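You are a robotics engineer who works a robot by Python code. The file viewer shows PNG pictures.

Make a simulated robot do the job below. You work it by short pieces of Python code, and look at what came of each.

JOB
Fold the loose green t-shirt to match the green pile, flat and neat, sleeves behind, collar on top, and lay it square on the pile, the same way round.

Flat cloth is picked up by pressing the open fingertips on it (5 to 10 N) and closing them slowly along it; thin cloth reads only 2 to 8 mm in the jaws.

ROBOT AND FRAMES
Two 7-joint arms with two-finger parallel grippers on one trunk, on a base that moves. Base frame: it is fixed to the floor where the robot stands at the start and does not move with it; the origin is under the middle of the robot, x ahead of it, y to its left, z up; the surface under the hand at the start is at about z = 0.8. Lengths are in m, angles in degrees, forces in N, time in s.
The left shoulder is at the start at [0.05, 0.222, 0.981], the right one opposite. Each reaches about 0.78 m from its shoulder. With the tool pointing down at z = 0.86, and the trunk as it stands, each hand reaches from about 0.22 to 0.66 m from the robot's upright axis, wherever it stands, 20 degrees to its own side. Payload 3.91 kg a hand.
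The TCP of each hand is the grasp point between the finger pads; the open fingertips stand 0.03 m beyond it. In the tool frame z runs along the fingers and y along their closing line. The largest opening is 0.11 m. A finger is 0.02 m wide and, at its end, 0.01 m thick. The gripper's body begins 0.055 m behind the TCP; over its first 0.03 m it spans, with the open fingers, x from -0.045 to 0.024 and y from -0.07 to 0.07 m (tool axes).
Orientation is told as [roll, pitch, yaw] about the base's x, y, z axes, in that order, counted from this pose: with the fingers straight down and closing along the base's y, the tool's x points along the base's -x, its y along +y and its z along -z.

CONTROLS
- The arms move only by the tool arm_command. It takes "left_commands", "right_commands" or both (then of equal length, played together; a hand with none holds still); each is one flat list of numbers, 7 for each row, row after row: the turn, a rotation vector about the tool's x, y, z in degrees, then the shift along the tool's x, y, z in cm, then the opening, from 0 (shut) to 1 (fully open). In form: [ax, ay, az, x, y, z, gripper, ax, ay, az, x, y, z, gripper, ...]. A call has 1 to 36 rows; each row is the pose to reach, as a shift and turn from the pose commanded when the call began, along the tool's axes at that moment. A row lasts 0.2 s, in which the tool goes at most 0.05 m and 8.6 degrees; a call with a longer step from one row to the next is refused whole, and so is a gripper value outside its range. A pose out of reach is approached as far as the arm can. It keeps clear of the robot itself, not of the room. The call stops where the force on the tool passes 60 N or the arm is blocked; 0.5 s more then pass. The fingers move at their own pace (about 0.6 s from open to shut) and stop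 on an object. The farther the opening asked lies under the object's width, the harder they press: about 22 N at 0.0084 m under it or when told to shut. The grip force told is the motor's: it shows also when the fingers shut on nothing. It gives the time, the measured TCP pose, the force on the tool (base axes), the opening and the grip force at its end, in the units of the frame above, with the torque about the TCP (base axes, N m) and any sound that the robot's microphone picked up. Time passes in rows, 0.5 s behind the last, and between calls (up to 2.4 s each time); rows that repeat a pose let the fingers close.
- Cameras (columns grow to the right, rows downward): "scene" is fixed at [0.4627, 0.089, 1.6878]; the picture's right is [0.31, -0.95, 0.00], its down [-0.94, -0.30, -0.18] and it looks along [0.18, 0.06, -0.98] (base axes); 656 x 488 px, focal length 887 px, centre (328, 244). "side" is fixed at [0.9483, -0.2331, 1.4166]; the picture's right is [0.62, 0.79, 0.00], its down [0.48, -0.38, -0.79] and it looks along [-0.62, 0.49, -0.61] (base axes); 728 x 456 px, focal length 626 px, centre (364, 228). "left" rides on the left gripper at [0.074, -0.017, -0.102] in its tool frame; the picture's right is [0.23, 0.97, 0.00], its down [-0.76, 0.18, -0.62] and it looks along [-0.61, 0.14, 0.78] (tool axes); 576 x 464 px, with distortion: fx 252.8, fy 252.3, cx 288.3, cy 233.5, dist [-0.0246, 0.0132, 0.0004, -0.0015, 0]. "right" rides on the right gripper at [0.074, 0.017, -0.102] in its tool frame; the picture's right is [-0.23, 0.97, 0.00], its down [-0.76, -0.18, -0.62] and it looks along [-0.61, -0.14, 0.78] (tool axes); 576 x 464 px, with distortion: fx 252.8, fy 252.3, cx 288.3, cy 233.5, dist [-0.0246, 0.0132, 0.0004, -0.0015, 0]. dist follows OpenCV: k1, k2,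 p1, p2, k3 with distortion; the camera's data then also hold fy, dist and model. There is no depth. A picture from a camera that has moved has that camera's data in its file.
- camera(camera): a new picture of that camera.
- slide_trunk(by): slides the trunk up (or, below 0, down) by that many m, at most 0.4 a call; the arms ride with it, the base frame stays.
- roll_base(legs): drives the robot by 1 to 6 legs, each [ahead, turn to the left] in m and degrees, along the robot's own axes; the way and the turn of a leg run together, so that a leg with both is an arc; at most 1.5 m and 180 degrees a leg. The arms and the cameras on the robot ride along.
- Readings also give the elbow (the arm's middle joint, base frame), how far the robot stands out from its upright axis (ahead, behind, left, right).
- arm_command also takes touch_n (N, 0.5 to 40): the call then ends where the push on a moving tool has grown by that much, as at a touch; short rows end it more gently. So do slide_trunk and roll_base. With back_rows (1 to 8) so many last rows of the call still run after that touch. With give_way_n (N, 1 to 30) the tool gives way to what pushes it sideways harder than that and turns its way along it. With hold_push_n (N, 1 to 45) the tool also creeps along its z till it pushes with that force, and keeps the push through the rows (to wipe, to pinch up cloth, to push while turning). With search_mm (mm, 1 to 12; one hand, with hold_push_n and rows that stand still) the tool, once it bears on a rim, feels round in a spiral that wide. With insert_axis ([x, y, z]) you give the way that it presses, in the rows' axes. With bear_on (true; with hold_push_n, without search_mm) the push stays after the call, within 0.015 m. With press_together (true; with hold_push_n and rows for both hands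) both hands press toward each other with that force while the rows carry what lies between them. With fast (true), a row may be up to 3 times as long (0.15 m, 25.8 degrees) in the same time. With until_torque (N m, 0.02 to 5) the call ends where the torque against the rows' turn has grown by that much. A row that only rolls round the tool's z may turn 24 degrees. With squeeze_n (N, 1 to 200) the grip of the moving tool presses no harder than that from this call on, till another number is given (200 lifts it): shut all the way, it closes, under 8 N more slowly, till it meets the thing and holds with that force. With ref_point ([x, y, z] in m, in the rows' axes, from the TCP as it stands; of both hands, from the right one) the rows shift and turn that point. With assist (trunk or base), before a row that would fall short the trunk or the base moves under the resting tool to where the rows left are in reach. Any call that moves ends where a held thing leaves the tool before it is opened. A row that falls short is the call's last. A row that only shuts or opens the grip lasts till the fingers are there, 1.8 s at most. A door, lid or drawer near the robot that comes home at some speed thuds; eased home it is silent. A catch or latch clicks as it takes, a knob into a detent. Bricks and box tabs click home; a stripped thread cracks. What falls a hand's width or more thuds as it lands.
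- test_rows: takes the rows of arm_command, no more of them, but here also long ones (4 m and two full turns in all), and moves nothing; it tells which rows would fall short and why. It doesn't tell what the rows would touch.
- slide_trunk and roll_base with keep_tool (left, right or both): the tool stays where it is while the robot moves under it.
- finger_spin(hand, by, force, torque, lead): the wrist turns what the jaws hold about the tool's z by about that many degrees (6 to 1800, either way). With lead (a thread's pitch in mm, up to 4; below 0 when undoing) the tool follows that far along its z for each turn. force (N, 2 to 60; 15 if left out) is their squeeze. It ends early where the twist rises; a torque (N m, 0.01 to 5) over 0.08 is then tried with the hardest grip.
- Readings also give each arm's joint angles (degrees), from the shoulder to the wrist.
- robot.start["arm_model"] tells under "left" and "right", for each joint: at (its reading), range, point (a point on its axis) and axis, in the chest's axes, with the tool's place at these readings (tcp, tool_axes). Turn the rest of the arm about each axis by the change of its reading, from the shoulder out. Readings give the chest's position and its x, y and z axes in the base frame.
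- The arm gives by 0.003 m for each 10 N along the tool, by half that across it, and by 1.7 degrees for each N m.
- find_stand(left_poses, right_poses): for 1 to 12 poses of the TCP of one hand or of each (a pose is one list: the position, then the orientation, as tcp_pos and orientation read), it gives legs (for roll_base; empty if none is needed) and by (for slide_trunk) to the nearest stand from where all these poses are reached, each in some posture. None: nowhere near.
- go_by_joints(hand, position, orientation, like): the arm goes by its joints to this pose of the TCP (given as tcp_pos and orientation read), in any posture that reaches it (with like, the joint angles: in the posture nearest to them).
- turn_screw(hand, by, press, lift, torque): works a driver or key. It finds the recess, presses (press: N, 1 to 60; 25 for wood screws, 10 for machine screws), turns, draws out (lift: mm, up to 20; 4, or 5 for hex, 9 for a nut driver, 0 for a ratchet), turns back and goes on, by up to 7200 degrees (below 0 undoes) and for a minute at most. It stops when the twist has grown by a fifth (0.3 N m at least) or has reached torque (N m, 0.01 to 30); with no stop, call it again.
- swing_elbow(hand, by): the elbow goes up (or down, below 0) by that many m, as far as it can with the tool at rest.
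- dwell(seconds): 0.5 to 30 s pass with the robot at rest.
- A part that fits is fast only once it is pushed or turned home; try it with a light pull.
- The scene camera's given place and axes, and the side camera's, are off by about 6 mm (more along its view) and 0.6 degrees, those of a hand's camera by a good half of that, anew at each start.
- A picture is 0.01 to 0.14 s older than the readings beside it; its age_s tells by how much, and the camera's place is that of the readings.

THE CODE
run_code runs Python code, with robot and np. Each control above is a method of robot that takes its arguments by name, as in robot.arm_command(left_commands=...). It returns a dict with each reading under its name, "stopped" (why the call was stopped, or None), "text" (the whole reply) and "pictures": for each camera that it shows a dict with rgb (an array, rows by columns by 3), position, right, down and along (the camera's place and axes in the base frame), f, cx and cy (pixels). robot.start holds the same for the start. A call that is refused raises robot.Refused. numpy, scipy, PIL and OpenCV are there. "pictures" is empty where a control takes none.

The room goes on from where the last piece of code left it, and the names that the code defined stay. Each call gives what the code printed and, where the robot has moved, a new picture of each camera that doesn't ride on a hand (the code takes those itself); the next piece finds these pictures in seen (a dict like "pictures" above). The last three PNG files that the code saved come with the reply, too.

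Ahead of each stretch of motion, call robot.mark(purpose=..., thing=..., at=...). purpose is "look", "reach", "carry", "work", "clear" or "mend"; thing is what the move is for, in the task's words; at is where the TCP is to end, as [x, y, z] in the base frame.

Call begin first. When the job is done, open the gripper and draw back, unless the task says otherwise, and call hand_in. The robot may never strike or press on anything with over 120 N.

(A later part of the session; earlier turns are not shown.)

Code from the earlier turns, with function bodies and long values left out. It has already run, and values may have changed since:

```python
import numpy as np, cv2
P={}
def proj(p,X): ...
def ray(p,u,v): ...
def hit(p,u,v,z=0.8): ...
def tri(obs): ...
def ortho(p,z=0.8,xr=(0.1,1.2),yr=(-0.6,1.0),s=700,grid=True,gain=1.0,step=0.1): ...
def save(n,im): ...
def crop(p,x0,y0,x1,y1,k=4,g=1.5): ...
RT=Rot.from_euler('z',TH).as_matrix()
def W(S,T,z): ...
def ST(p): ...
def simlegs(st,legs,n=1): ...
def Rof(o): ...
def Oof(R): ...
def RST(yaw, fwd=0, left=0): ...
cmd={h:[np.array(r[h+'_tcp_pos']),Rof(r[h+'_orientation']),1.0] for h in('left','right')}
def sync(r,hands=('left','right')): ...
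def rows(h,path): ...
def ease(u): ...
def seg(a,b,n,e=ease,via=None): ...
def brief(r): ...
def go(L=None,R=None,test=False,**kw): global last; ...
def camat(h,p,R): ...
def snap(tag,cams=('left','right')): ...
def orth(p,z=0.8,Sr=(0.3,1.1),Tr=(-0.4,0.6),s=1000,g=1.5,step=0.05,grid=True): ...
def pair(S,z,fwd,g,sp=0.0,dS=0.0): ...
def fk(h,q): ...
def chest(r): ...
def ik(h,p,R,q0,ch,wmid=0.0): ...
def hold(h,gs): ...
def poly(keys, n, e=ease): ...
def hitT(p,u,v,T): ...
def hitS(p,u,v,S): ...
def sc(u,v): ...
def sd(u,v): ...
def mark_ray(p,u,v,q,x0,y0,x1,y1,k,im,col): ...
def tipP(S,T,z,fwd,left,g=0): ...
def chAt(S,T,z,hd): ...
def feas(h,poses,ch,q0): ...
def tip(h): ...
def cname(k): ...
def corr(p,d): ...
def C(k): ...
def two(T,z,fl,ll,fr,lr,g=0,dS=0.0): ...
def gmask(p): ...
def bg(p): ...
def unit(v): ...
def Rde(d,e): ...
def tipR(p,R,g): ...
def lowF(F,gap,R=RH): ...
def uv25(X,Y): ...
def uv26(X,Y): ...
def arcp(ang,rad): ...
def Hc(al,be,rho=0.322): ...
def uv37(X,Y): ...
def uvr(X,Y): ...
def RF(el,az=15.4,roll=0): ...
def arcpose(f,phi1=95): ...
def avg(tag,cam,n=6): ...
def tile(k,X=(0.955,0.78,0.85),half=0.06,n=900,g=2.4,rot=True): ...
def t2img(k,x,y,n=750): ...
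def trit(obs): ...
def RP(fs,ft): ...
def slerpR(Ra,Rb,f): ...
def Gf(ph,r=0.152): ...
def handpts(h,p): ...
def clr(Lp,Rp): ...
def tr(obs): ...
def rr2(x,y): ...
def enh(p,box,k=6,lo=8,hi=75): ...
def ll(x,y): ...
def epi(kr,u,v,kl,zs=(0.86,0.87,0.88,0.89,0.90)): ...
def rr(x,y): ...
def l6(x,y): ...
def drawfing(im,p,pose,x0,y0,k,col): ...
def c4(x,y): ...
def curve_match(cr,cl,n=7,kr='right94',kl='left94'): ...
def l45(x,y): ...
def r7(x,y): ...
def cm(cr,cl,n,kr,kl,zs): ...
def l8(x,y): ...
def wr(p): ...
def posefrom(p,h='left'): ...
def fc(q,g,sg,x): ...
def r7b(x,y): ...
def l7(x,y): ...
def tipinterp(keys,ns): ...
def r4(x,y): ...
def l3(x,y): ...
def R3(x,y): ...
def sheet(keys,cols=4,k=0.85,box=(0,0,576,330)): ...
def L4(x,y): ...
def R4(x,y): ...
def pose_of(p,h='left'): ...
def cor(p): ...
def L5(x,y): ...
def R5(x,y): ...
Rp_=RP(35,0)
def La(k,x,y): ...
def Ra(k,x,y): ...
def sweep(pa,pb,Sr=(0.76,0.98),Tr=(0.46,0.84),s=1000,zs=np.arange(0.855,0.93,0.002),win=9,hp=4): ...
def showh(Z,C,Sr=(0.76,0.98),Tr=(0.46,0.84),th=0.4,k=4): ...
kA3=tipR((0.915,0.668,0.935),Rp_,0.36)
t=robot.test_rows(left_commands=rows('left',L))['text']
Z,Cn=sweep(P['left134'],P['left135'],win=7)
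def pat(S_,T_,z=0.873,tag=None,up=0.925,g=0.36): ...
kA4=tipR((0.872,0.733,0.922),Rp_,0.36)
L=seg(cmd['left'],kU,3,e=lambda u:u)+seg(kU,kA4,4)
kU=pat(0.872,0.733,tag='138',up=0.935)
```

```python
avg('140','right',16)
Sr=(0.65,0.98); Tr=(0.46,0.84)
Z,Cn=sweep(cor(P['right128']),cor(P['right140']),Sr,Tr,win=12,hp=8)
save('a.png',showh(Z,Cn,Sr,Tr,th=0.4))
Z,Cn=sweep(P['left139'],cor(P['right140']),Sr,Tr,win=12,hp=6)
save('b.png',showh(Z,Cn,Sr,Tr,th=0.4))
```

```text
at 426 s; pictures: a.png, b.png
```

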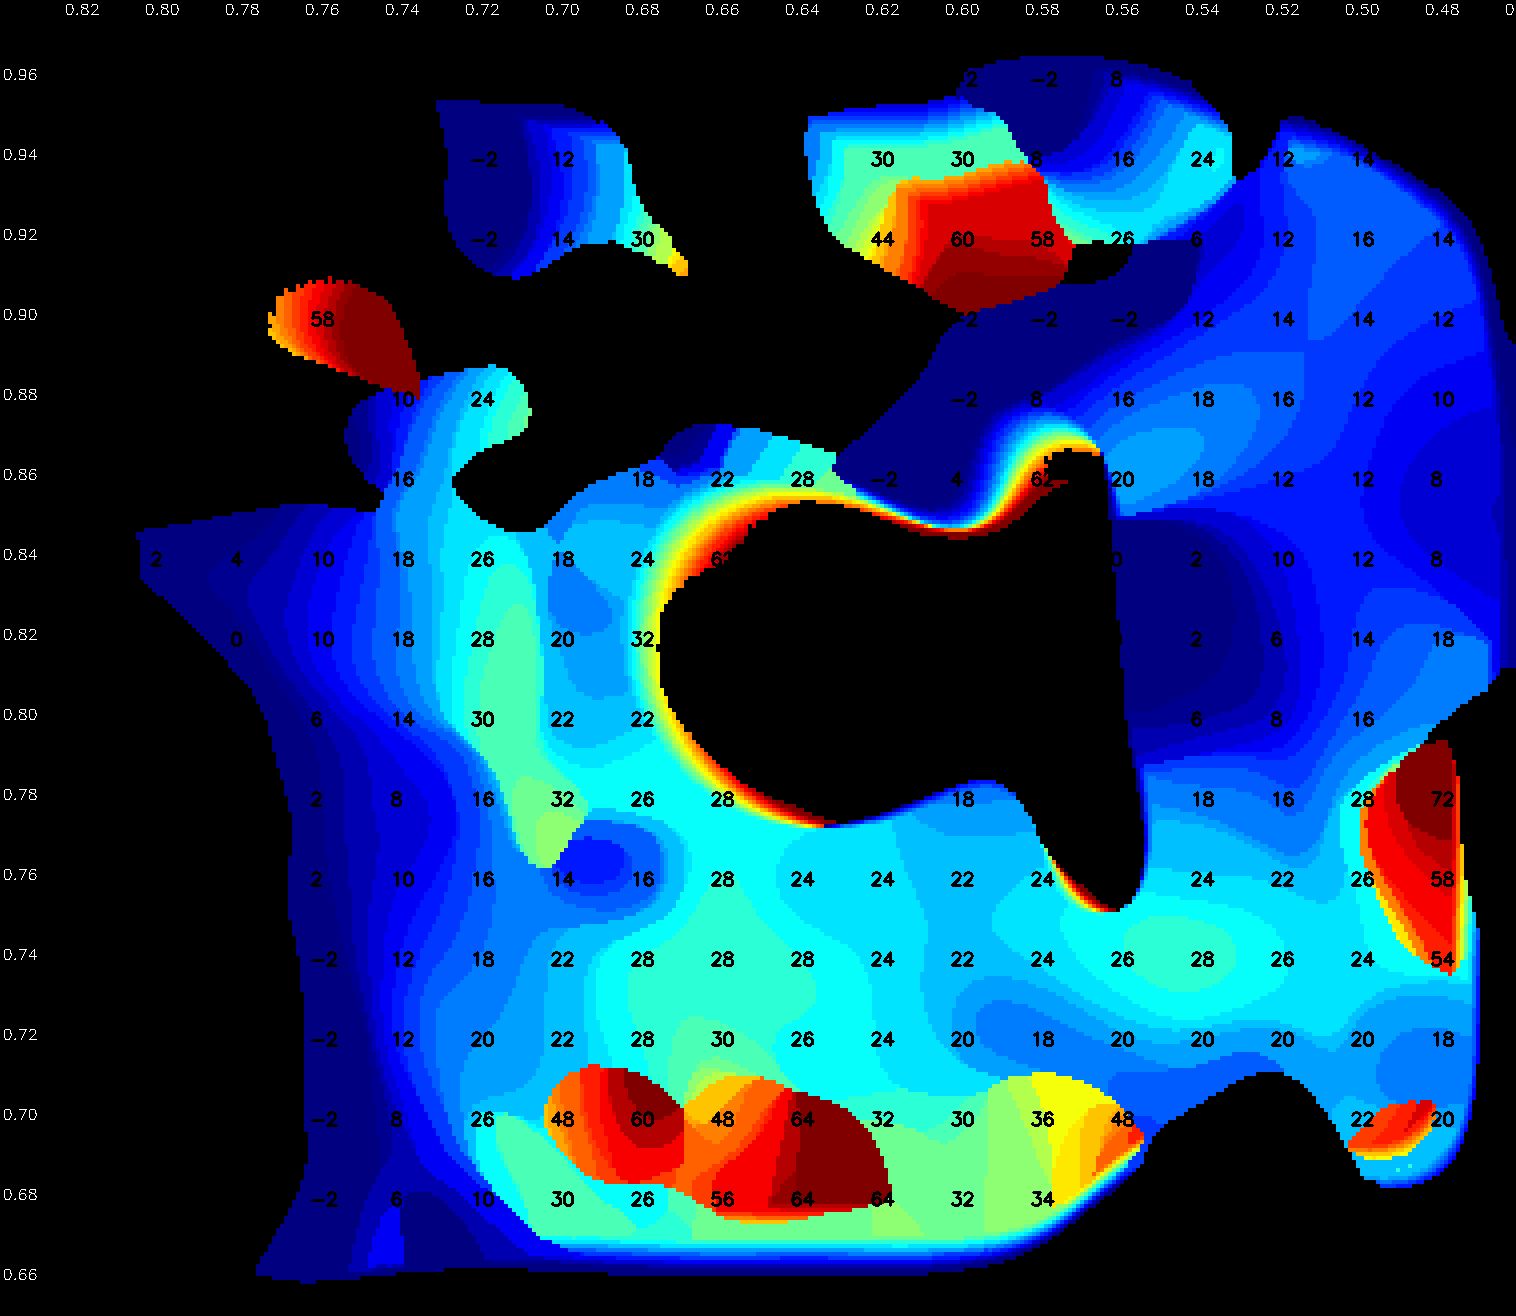

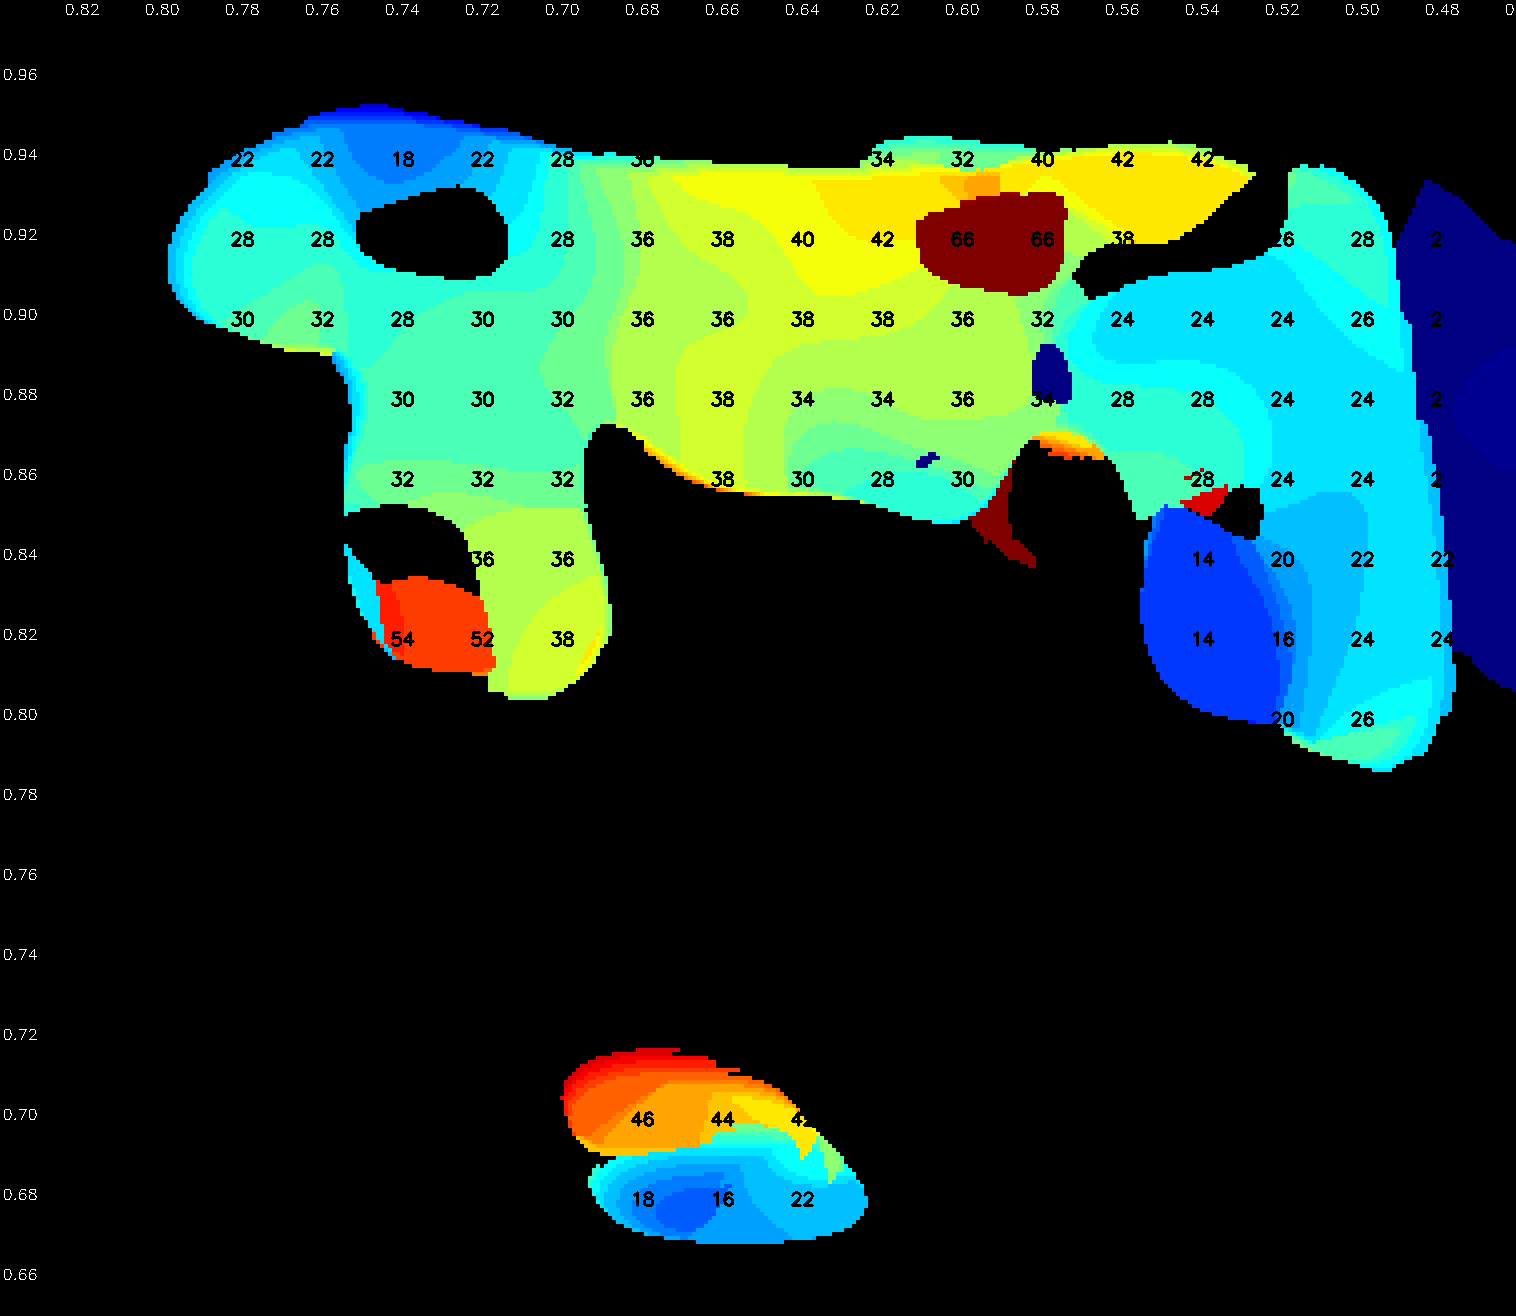

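```python
kA5=tipR((0.922,0.590,0.925),Rp_,0.42)
L=seg(cmd['left'],kA5,7)
c=clr(L,[cmd['right']]*len(L)); print(min(c),[wr(p) for p in L])
assert robot.test_rows(left_commands=rows('left',L))['text'].startswith('every') and min(c)>0.04
robot.mark(purpose='work',thing="folded t-shirt (pat flat)",at=[float(x) for x in kA5[0]])
r=go(L=L)
avg('141','left',6)
Z,Cn=sweep(P['left139'],P['left141'],win=7)
save('a.png',showh(Z,Cn))
save('b.png',crop(P['left141'],0,0,576,340,k=3,g=1.6))
```

```text
0.084 [0.428, 0.436, 0.446, 0.459, 0.471, 0.483, 0.491]
t 427.5 stopped None
  left ST [0.905  0.5902 0.9489] o [-0.1, 35.1, -173.8] F [-0.4  0.6  0.9] gap 0.0458 gf 0.0 q [63.6, 14.2, -60.2, 71.6, -147.4, 76.9, 46.9] elb [0.587 0.784 1.058]
  right ST [0.7698 0.4253 1.1303] o [17.8, 35.6, -61.5] F [ 1.5  1.  -1.4] gap 0.1099 gf 0.0 q [120.0, 39.2, -114.8, 91.0, -39.8, 55.3, -69.5] elb [0.546 0.109 1.294]
  chest [0.275 0.501 1.18 ] [0.215, 0.5243, 7.3]
at 427 s; pictures: scene, side, a.png, b.png
```

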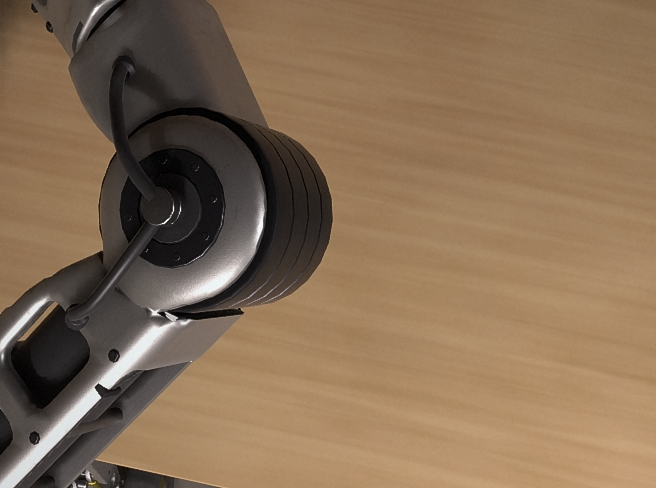

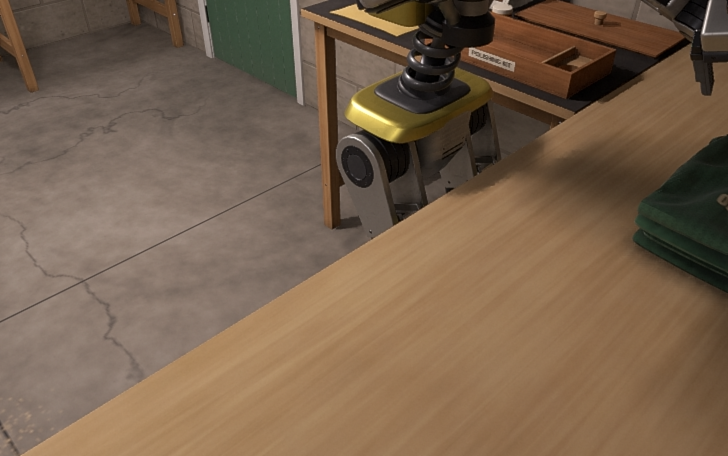

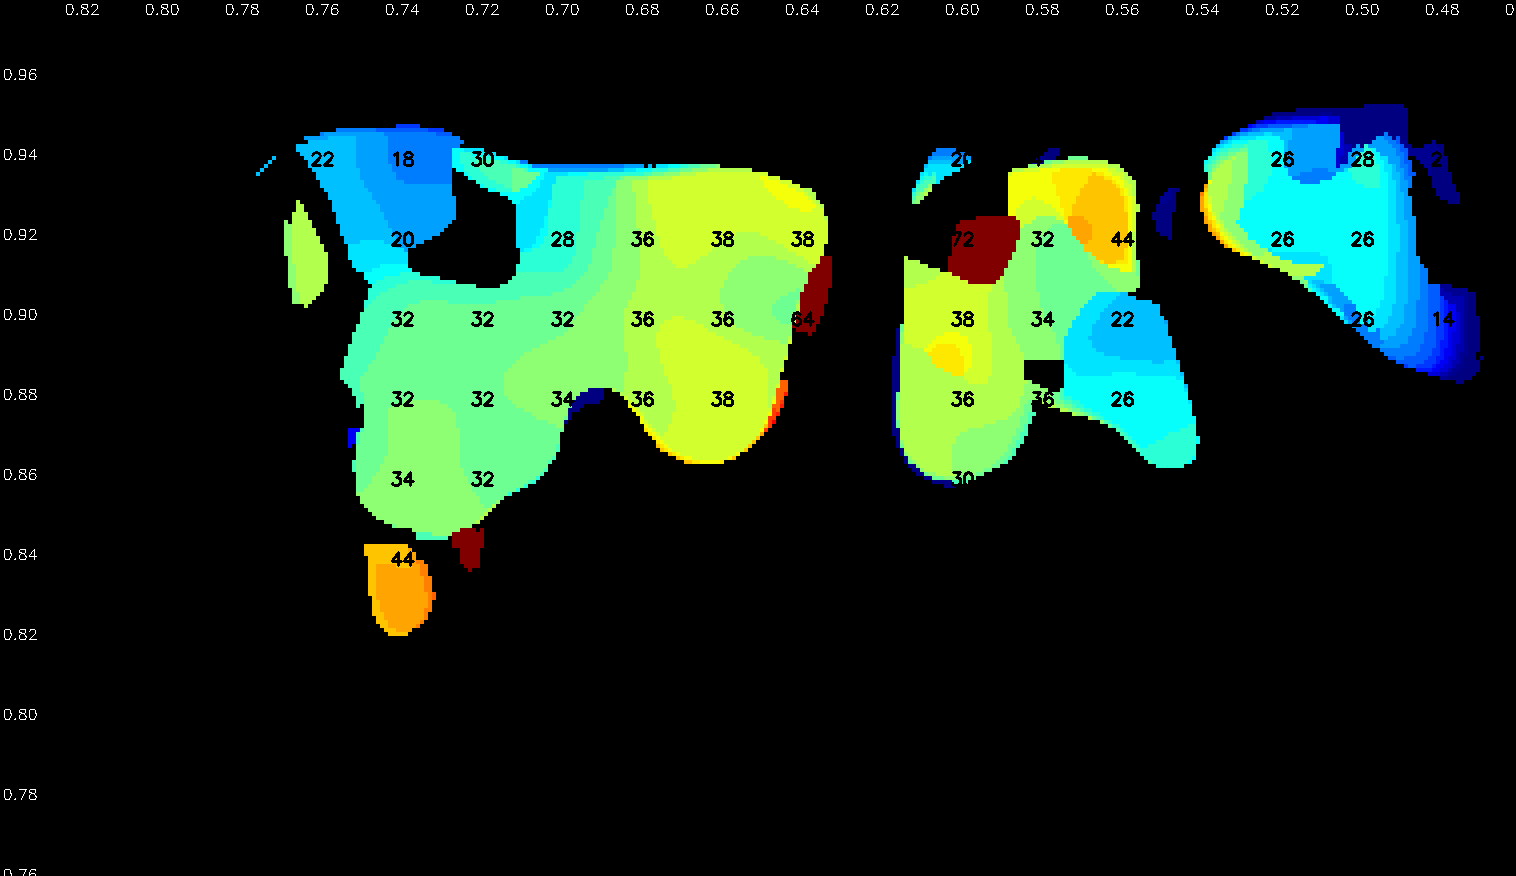

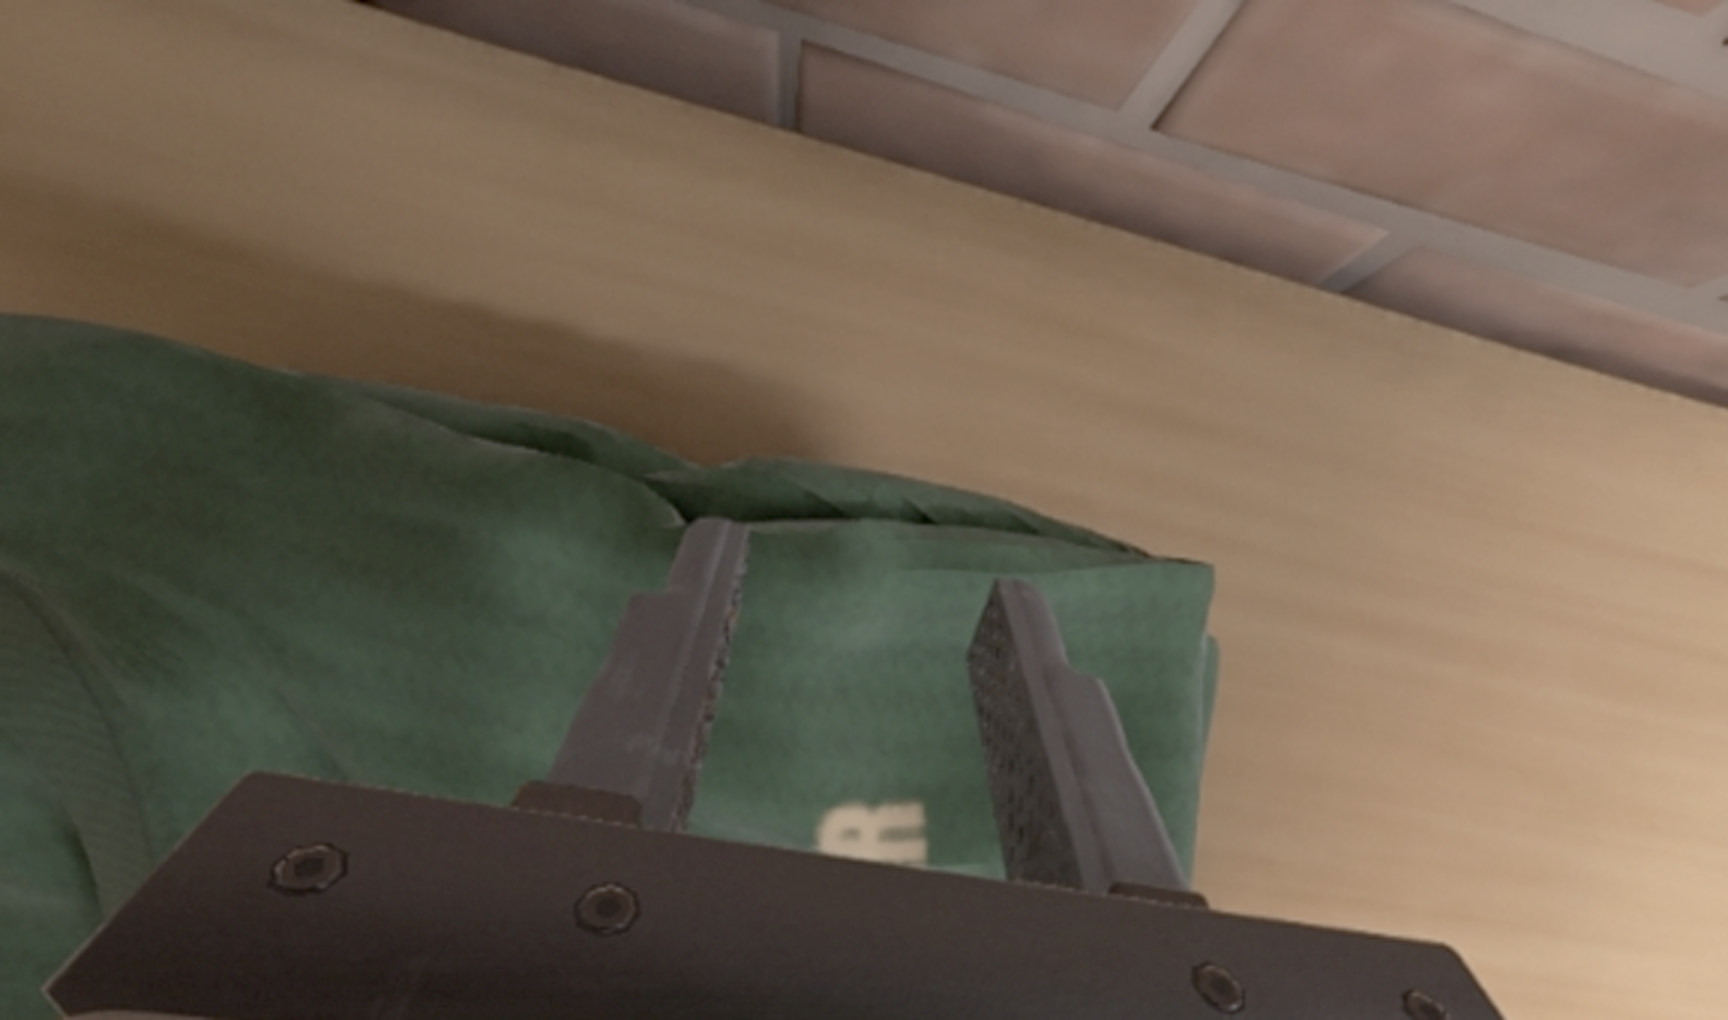

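```python
kU=pat(0.926,0.586,z=0.875,tag='142',up=0.935,g=0.42)
r=go(L=seg(cmd['left'],kU,3))
for c in ['left','right']: avg('143',c,6)
save('a.png',np.hstack([crop(P[k],100,80,460,320,k=2.7,g=1.6) for k in ['left142','left143']]))
save('b.png',enh(P['right143'],(170,0,420,240),k=4,lo=3,hi=110))
```

```text
t 429.8 stopped None
  left ST [0.9087 0.5855 0.9005] o [-0.1, 35.3, -173.9] F [0.3 1.4 4. ] gap 0.0458 gf 0.0 q [60.3, 12.3, -62.3, 66.1, -150.1, 70.1, 47.5] elb [0.581 0.774 1.042]
  right ST [0.7696 0.4253 1.1304] o [17.8, 35.6, -61.5] F [ 1.6  0.9 -1.4] gap 0.1099 gf 0.0 q [120.0, 39.2, -114.8, 91.0, -39.8, 55.3, -69.5] elb [0.546 0.109 1.294]
  chest [0.275 0.501 1.18 ] [0.215, 0.5243, 7.3]
t 430.8 stopped None
  left ST [0.9086 0.5858 0.9589] o [-0.1, 35.1, -173.8] F [-0.5  2.4  0. ] gap 0.0458 gf 0.1 q [65.0, 13.3, -60.3, 70.4, -146.7, 77.4, 46.5] elb [0.591 0.78  1.065]
  right ST [0.7698 0.4251 1.1303] o [17.8, 35.6, -61.5] F [ 1.6  1.  -1.4] gap 0.1099 gf 0.1 q [120.0, 39.2, -114.7, 91.0, -39.8, 55.3, -69.5] elb [0.546 0.109 1.293]
  chest [0.275 0.5   1.18 ] [0.215, 0.5243, 7.2]
at 431 s; pictures: scene, side, a.png, b.png
```

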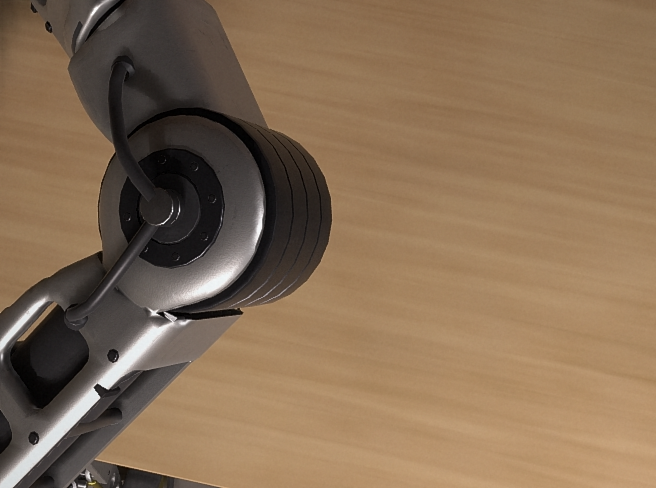

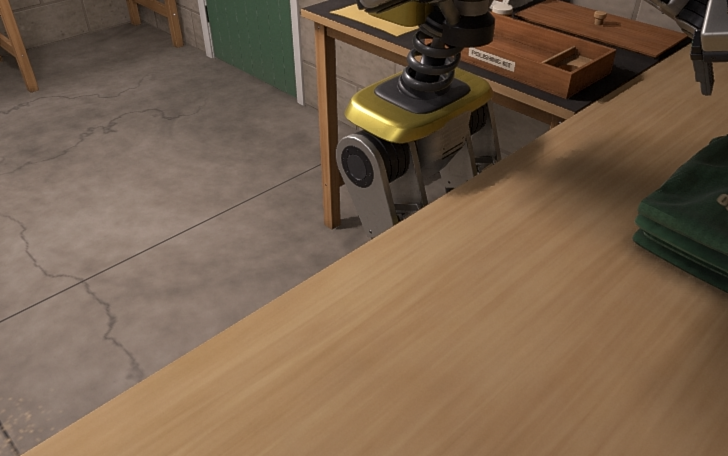

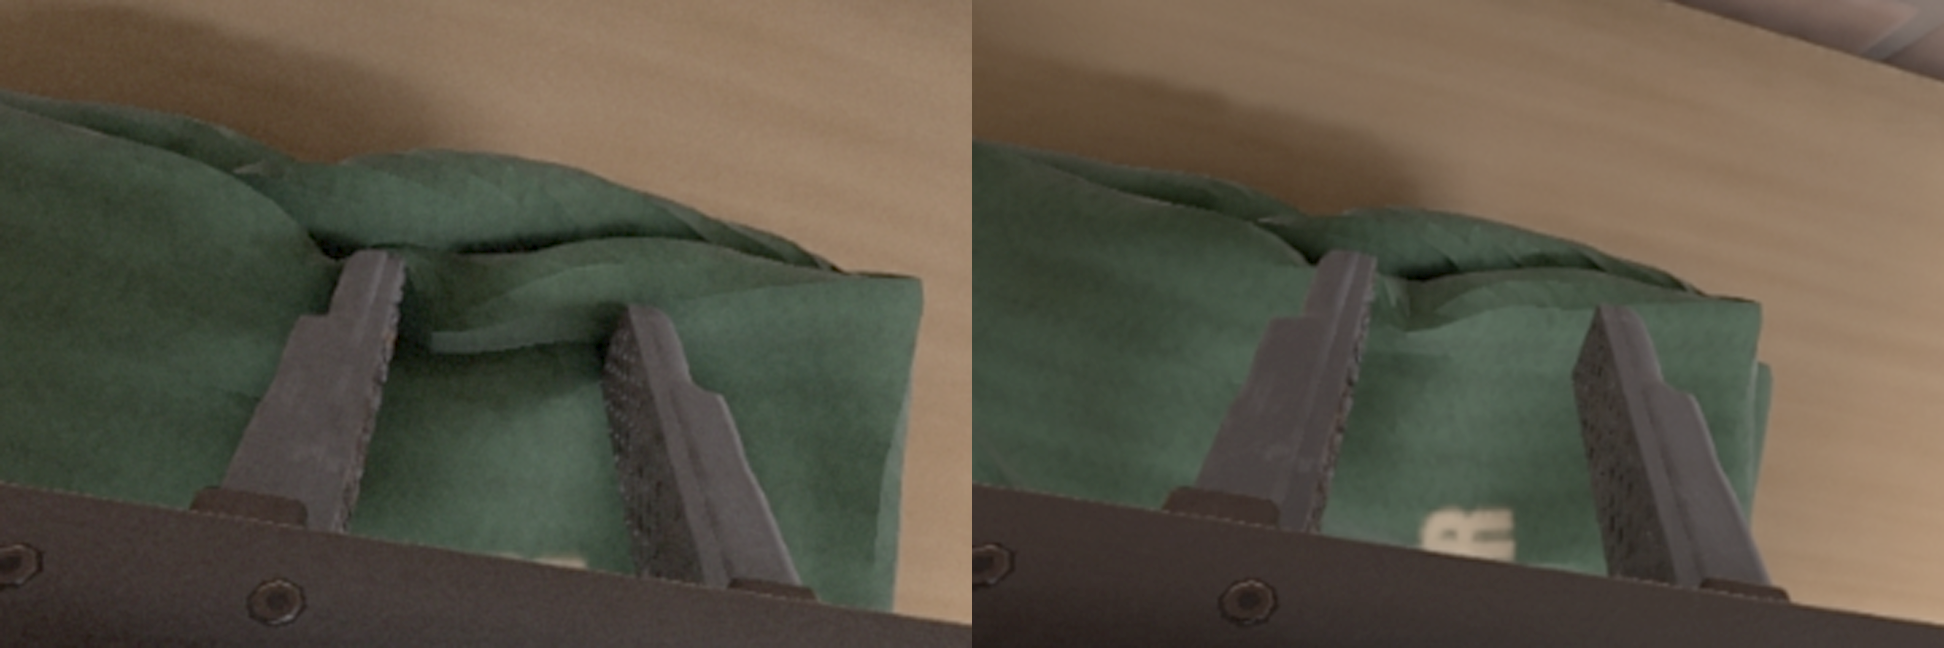

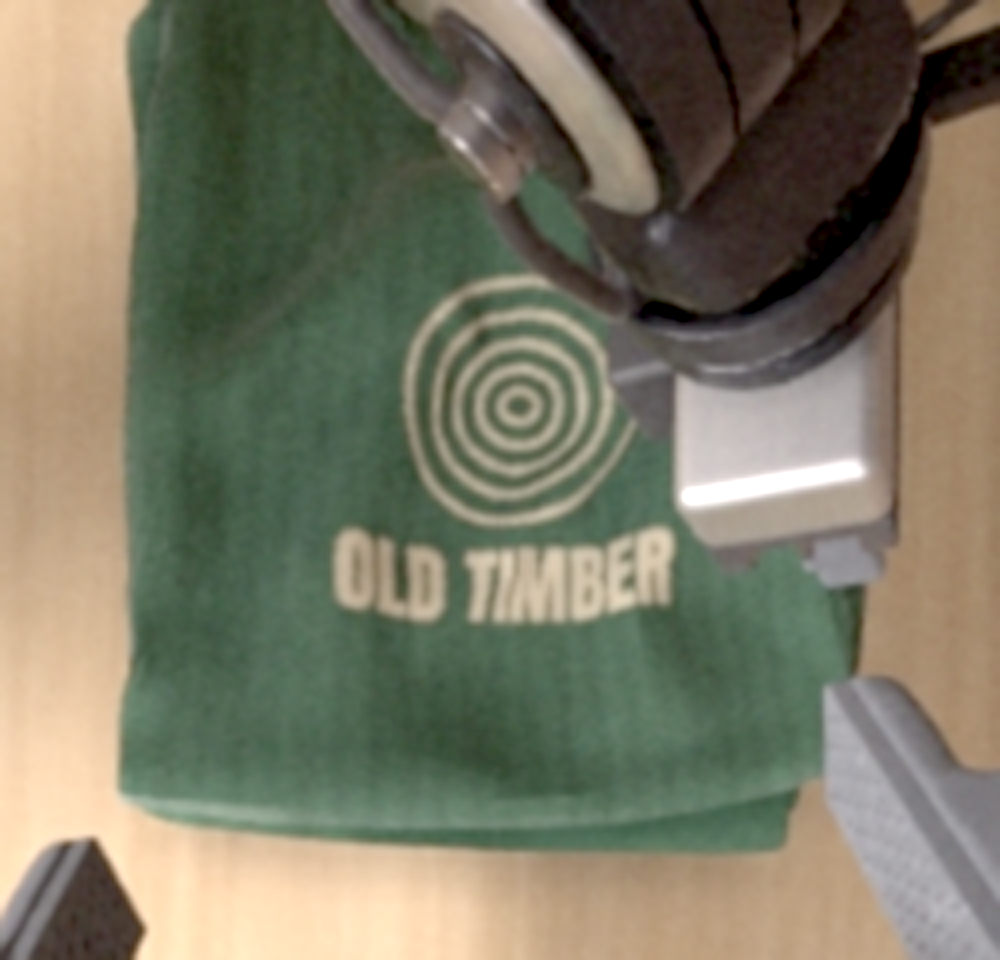

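```python
kf=tipR((0.79,0.875,1.04),RP(37,45),1.0)
L=seg(cmd['left'],kf,12,via=W(0.85,0.70,1.04))
c=clr(L,[cmd['right']]*len(L)); print(min(c),[wr(p) for p in L],[round(float(handpts('left',p)[:,2].min()),3) for p in L])
assert robot.test_rows(left_commands=rows('left',L))['text'].startswith('every') and min(c)>0.04
robot.mark(purpose='clear',thing="folded t-shirt",at=[float(x) for x in kf[0]])
r=go(L=L)
for c in ['left','right','side']: avg('144',c,10)
save('a.png',enh(P['right144'],(170,0,420,240),k=5,lo=3,hi=110))
save('b.png',enh(P['left144'],(140,0,420,310),k=4.5,lo=3,hi=110))
Z,Cn=sweep(P['left143'],cor(P['right144']),(0.76,0.98),(0.46,0.84),win=12,hp=6)
save('c.png',showh(Z,Cn))
```

```text
0.096 [0.485, 0.472, 0.458, 0.445, 0.434, 0.427, 0.424, 0.427, 0.434, 0.444, 0.455, 0.465] [0.936, 0.944, 0.953, 0.962, 0.97, 0.977, 0.982, 0.986, 0.988, 0.989, 0.989, 0.989]
t 433.6 stopped None
  left ST [0.7766 0.8934 1.0593] o [48.3, 19.3, -153.2] F [-0.5  1.6  0.8] gap 0.1099 gf 0.1 q [37.6, 63.7, -15.1, 82.8, -75.3, 78.1, 14.5] elb [0.415 0.99  1.084]
  right ST [0.77   0.4249 1.1301] o [17.8, 35.6, -61.5] F [ 2.1  0.8 -1.1] gap 0.1099 gf 0.1 q [120.0, 39.2, -114.7, 91.0, -39.8, 55.3, -69.5] elb [0.546 0.109 1.293]
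  chest [0.275 0.5   1.18 ] [0.215, 0.5243, 7.2]
at 434 s; pictures: scene, side, a.png, b.png, c.png
```

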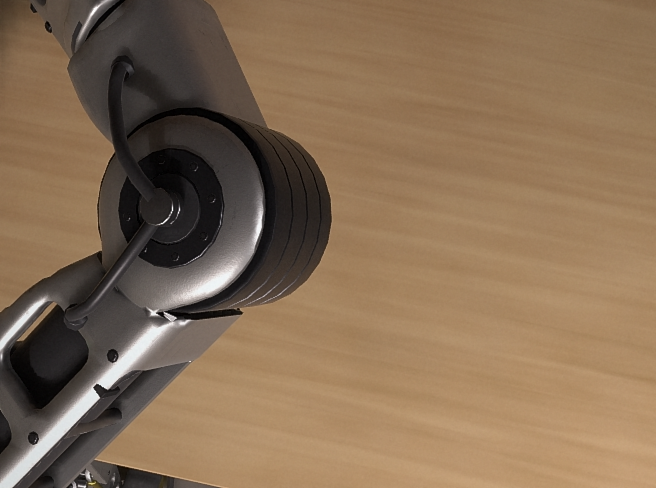

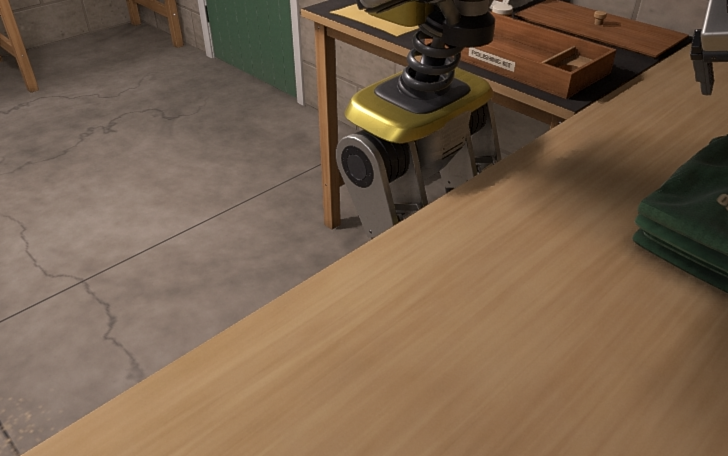

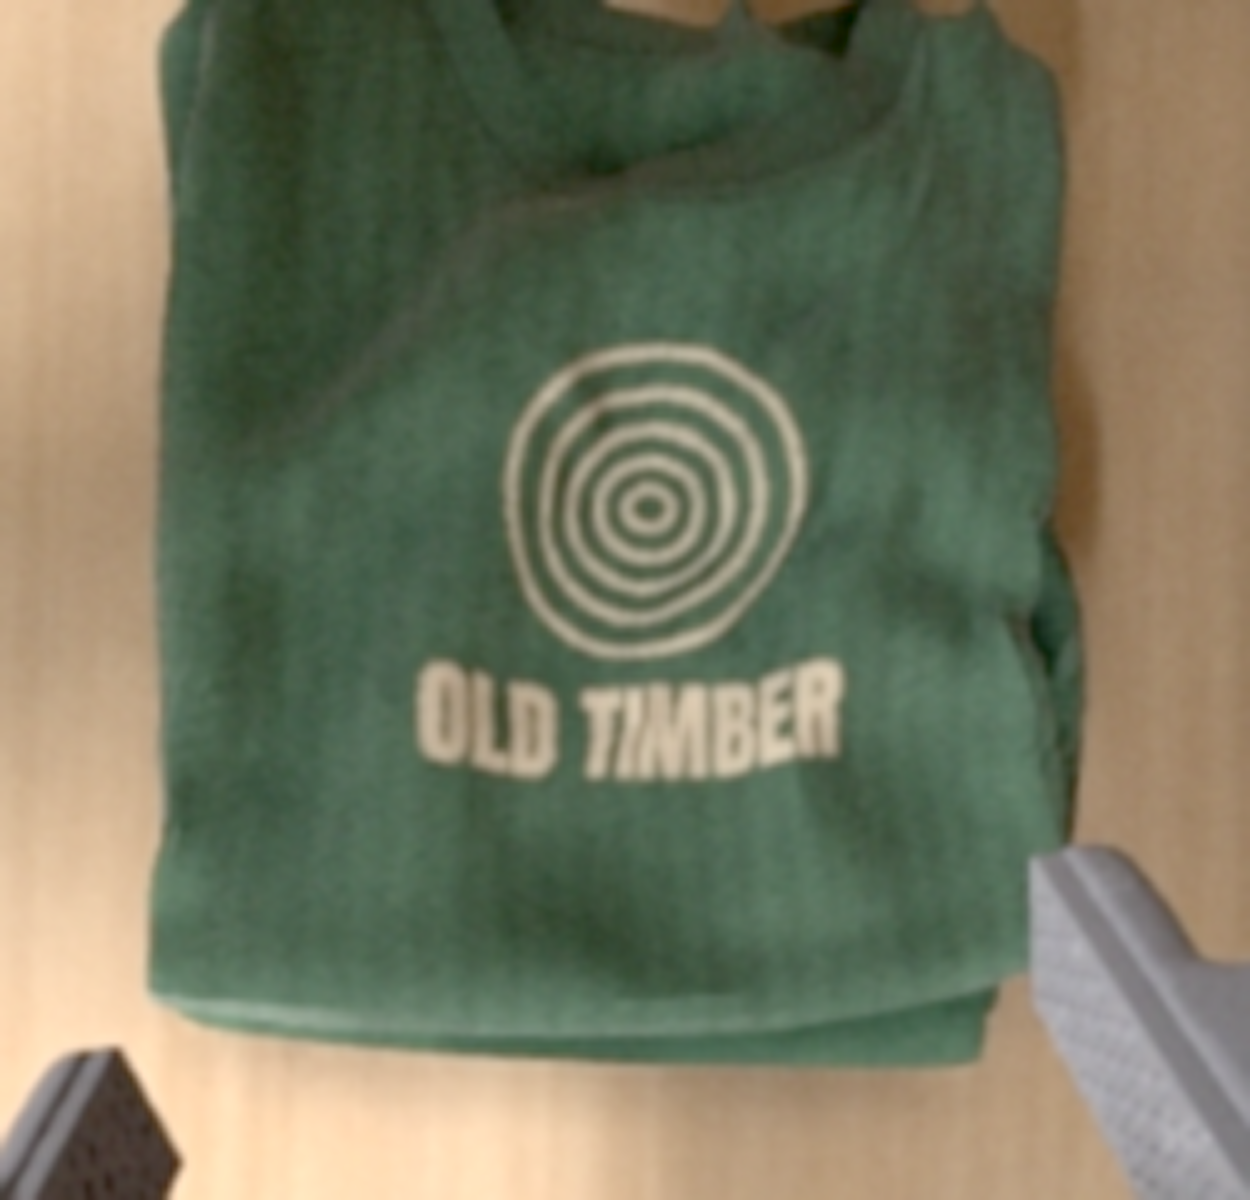

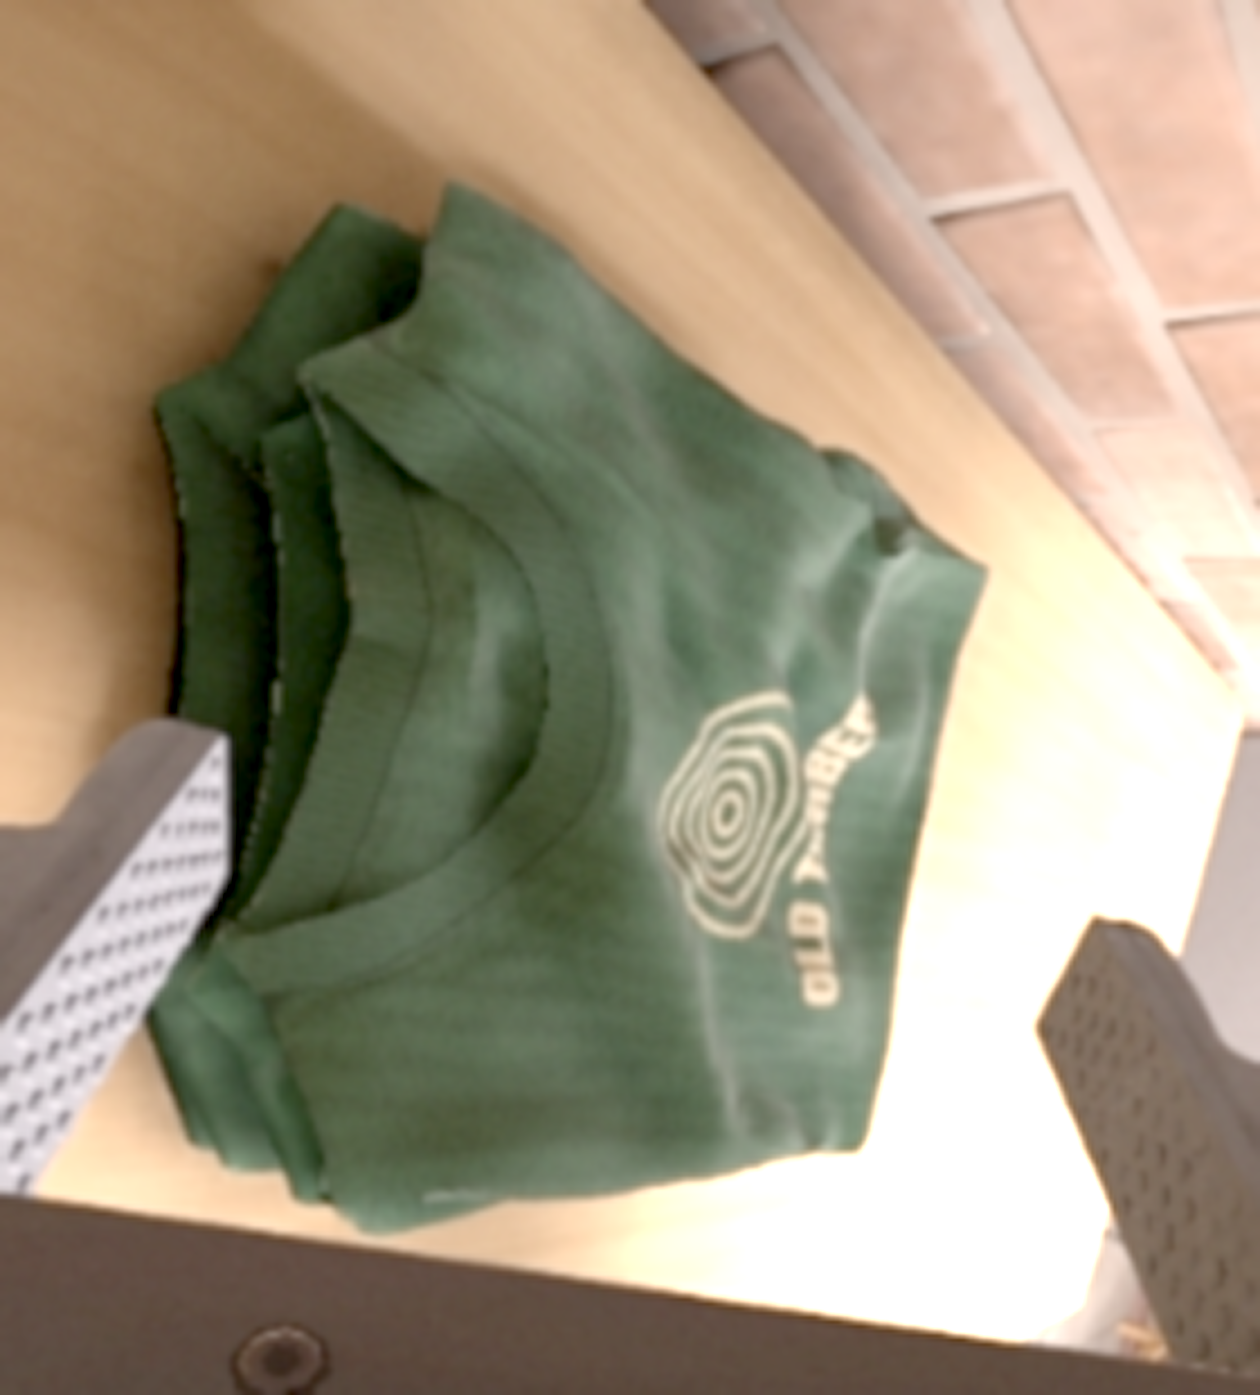

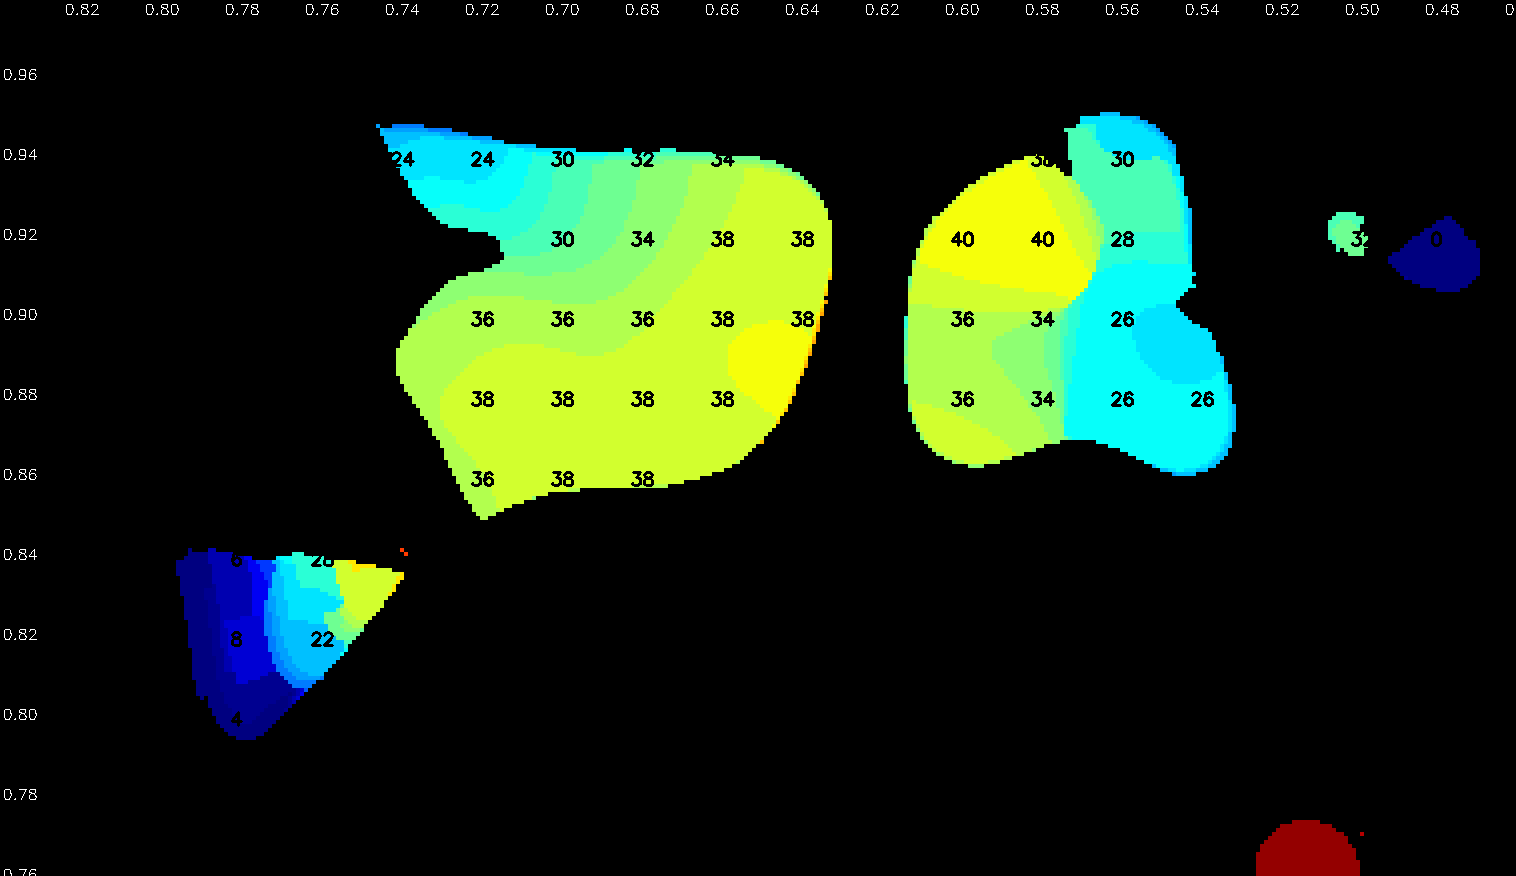

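```python
for c in ['left','right']: avg('145',c,10)
for c in ['left','right']:
    d=np.abs(cv2.GaussianBlur(P[c+'145']['rgb'].astype(np.float32),(0,0),1.5)-cv2.GaussianBlur(P[c+'144']['rgb'].astype(np.float32),(0,0),1.5)).mean(2)
    print(c,round(float(d.mean()),2),round(float(d.max()),1))
im=orth(cor(P['right145']),0.878,(0.62,1.0),(0.42,0.88),3000,g=1.9,step=0.02)
q=lambda S_,T_:(int((0.88-T_)*3000),int((1.0-S_)*3000))
cv2.rectangle(im,q(0.949,0.825),q(0.676,0.47),(255,80,80),2)
save('a.png',im)
im=orth(P['left145'],0.872,(0.62,1.0),(0.42,0.88),3000,g=1.7,step=0.02)
cv2.rectangle(im,q(0.949,0.825),q(0.676,0.47),(255,80,80),2)
save('b.png',im)
```

```text
left 1.01 3.6
right 0.89 3.8
at 434 s; pictures: a.png, b.png
```

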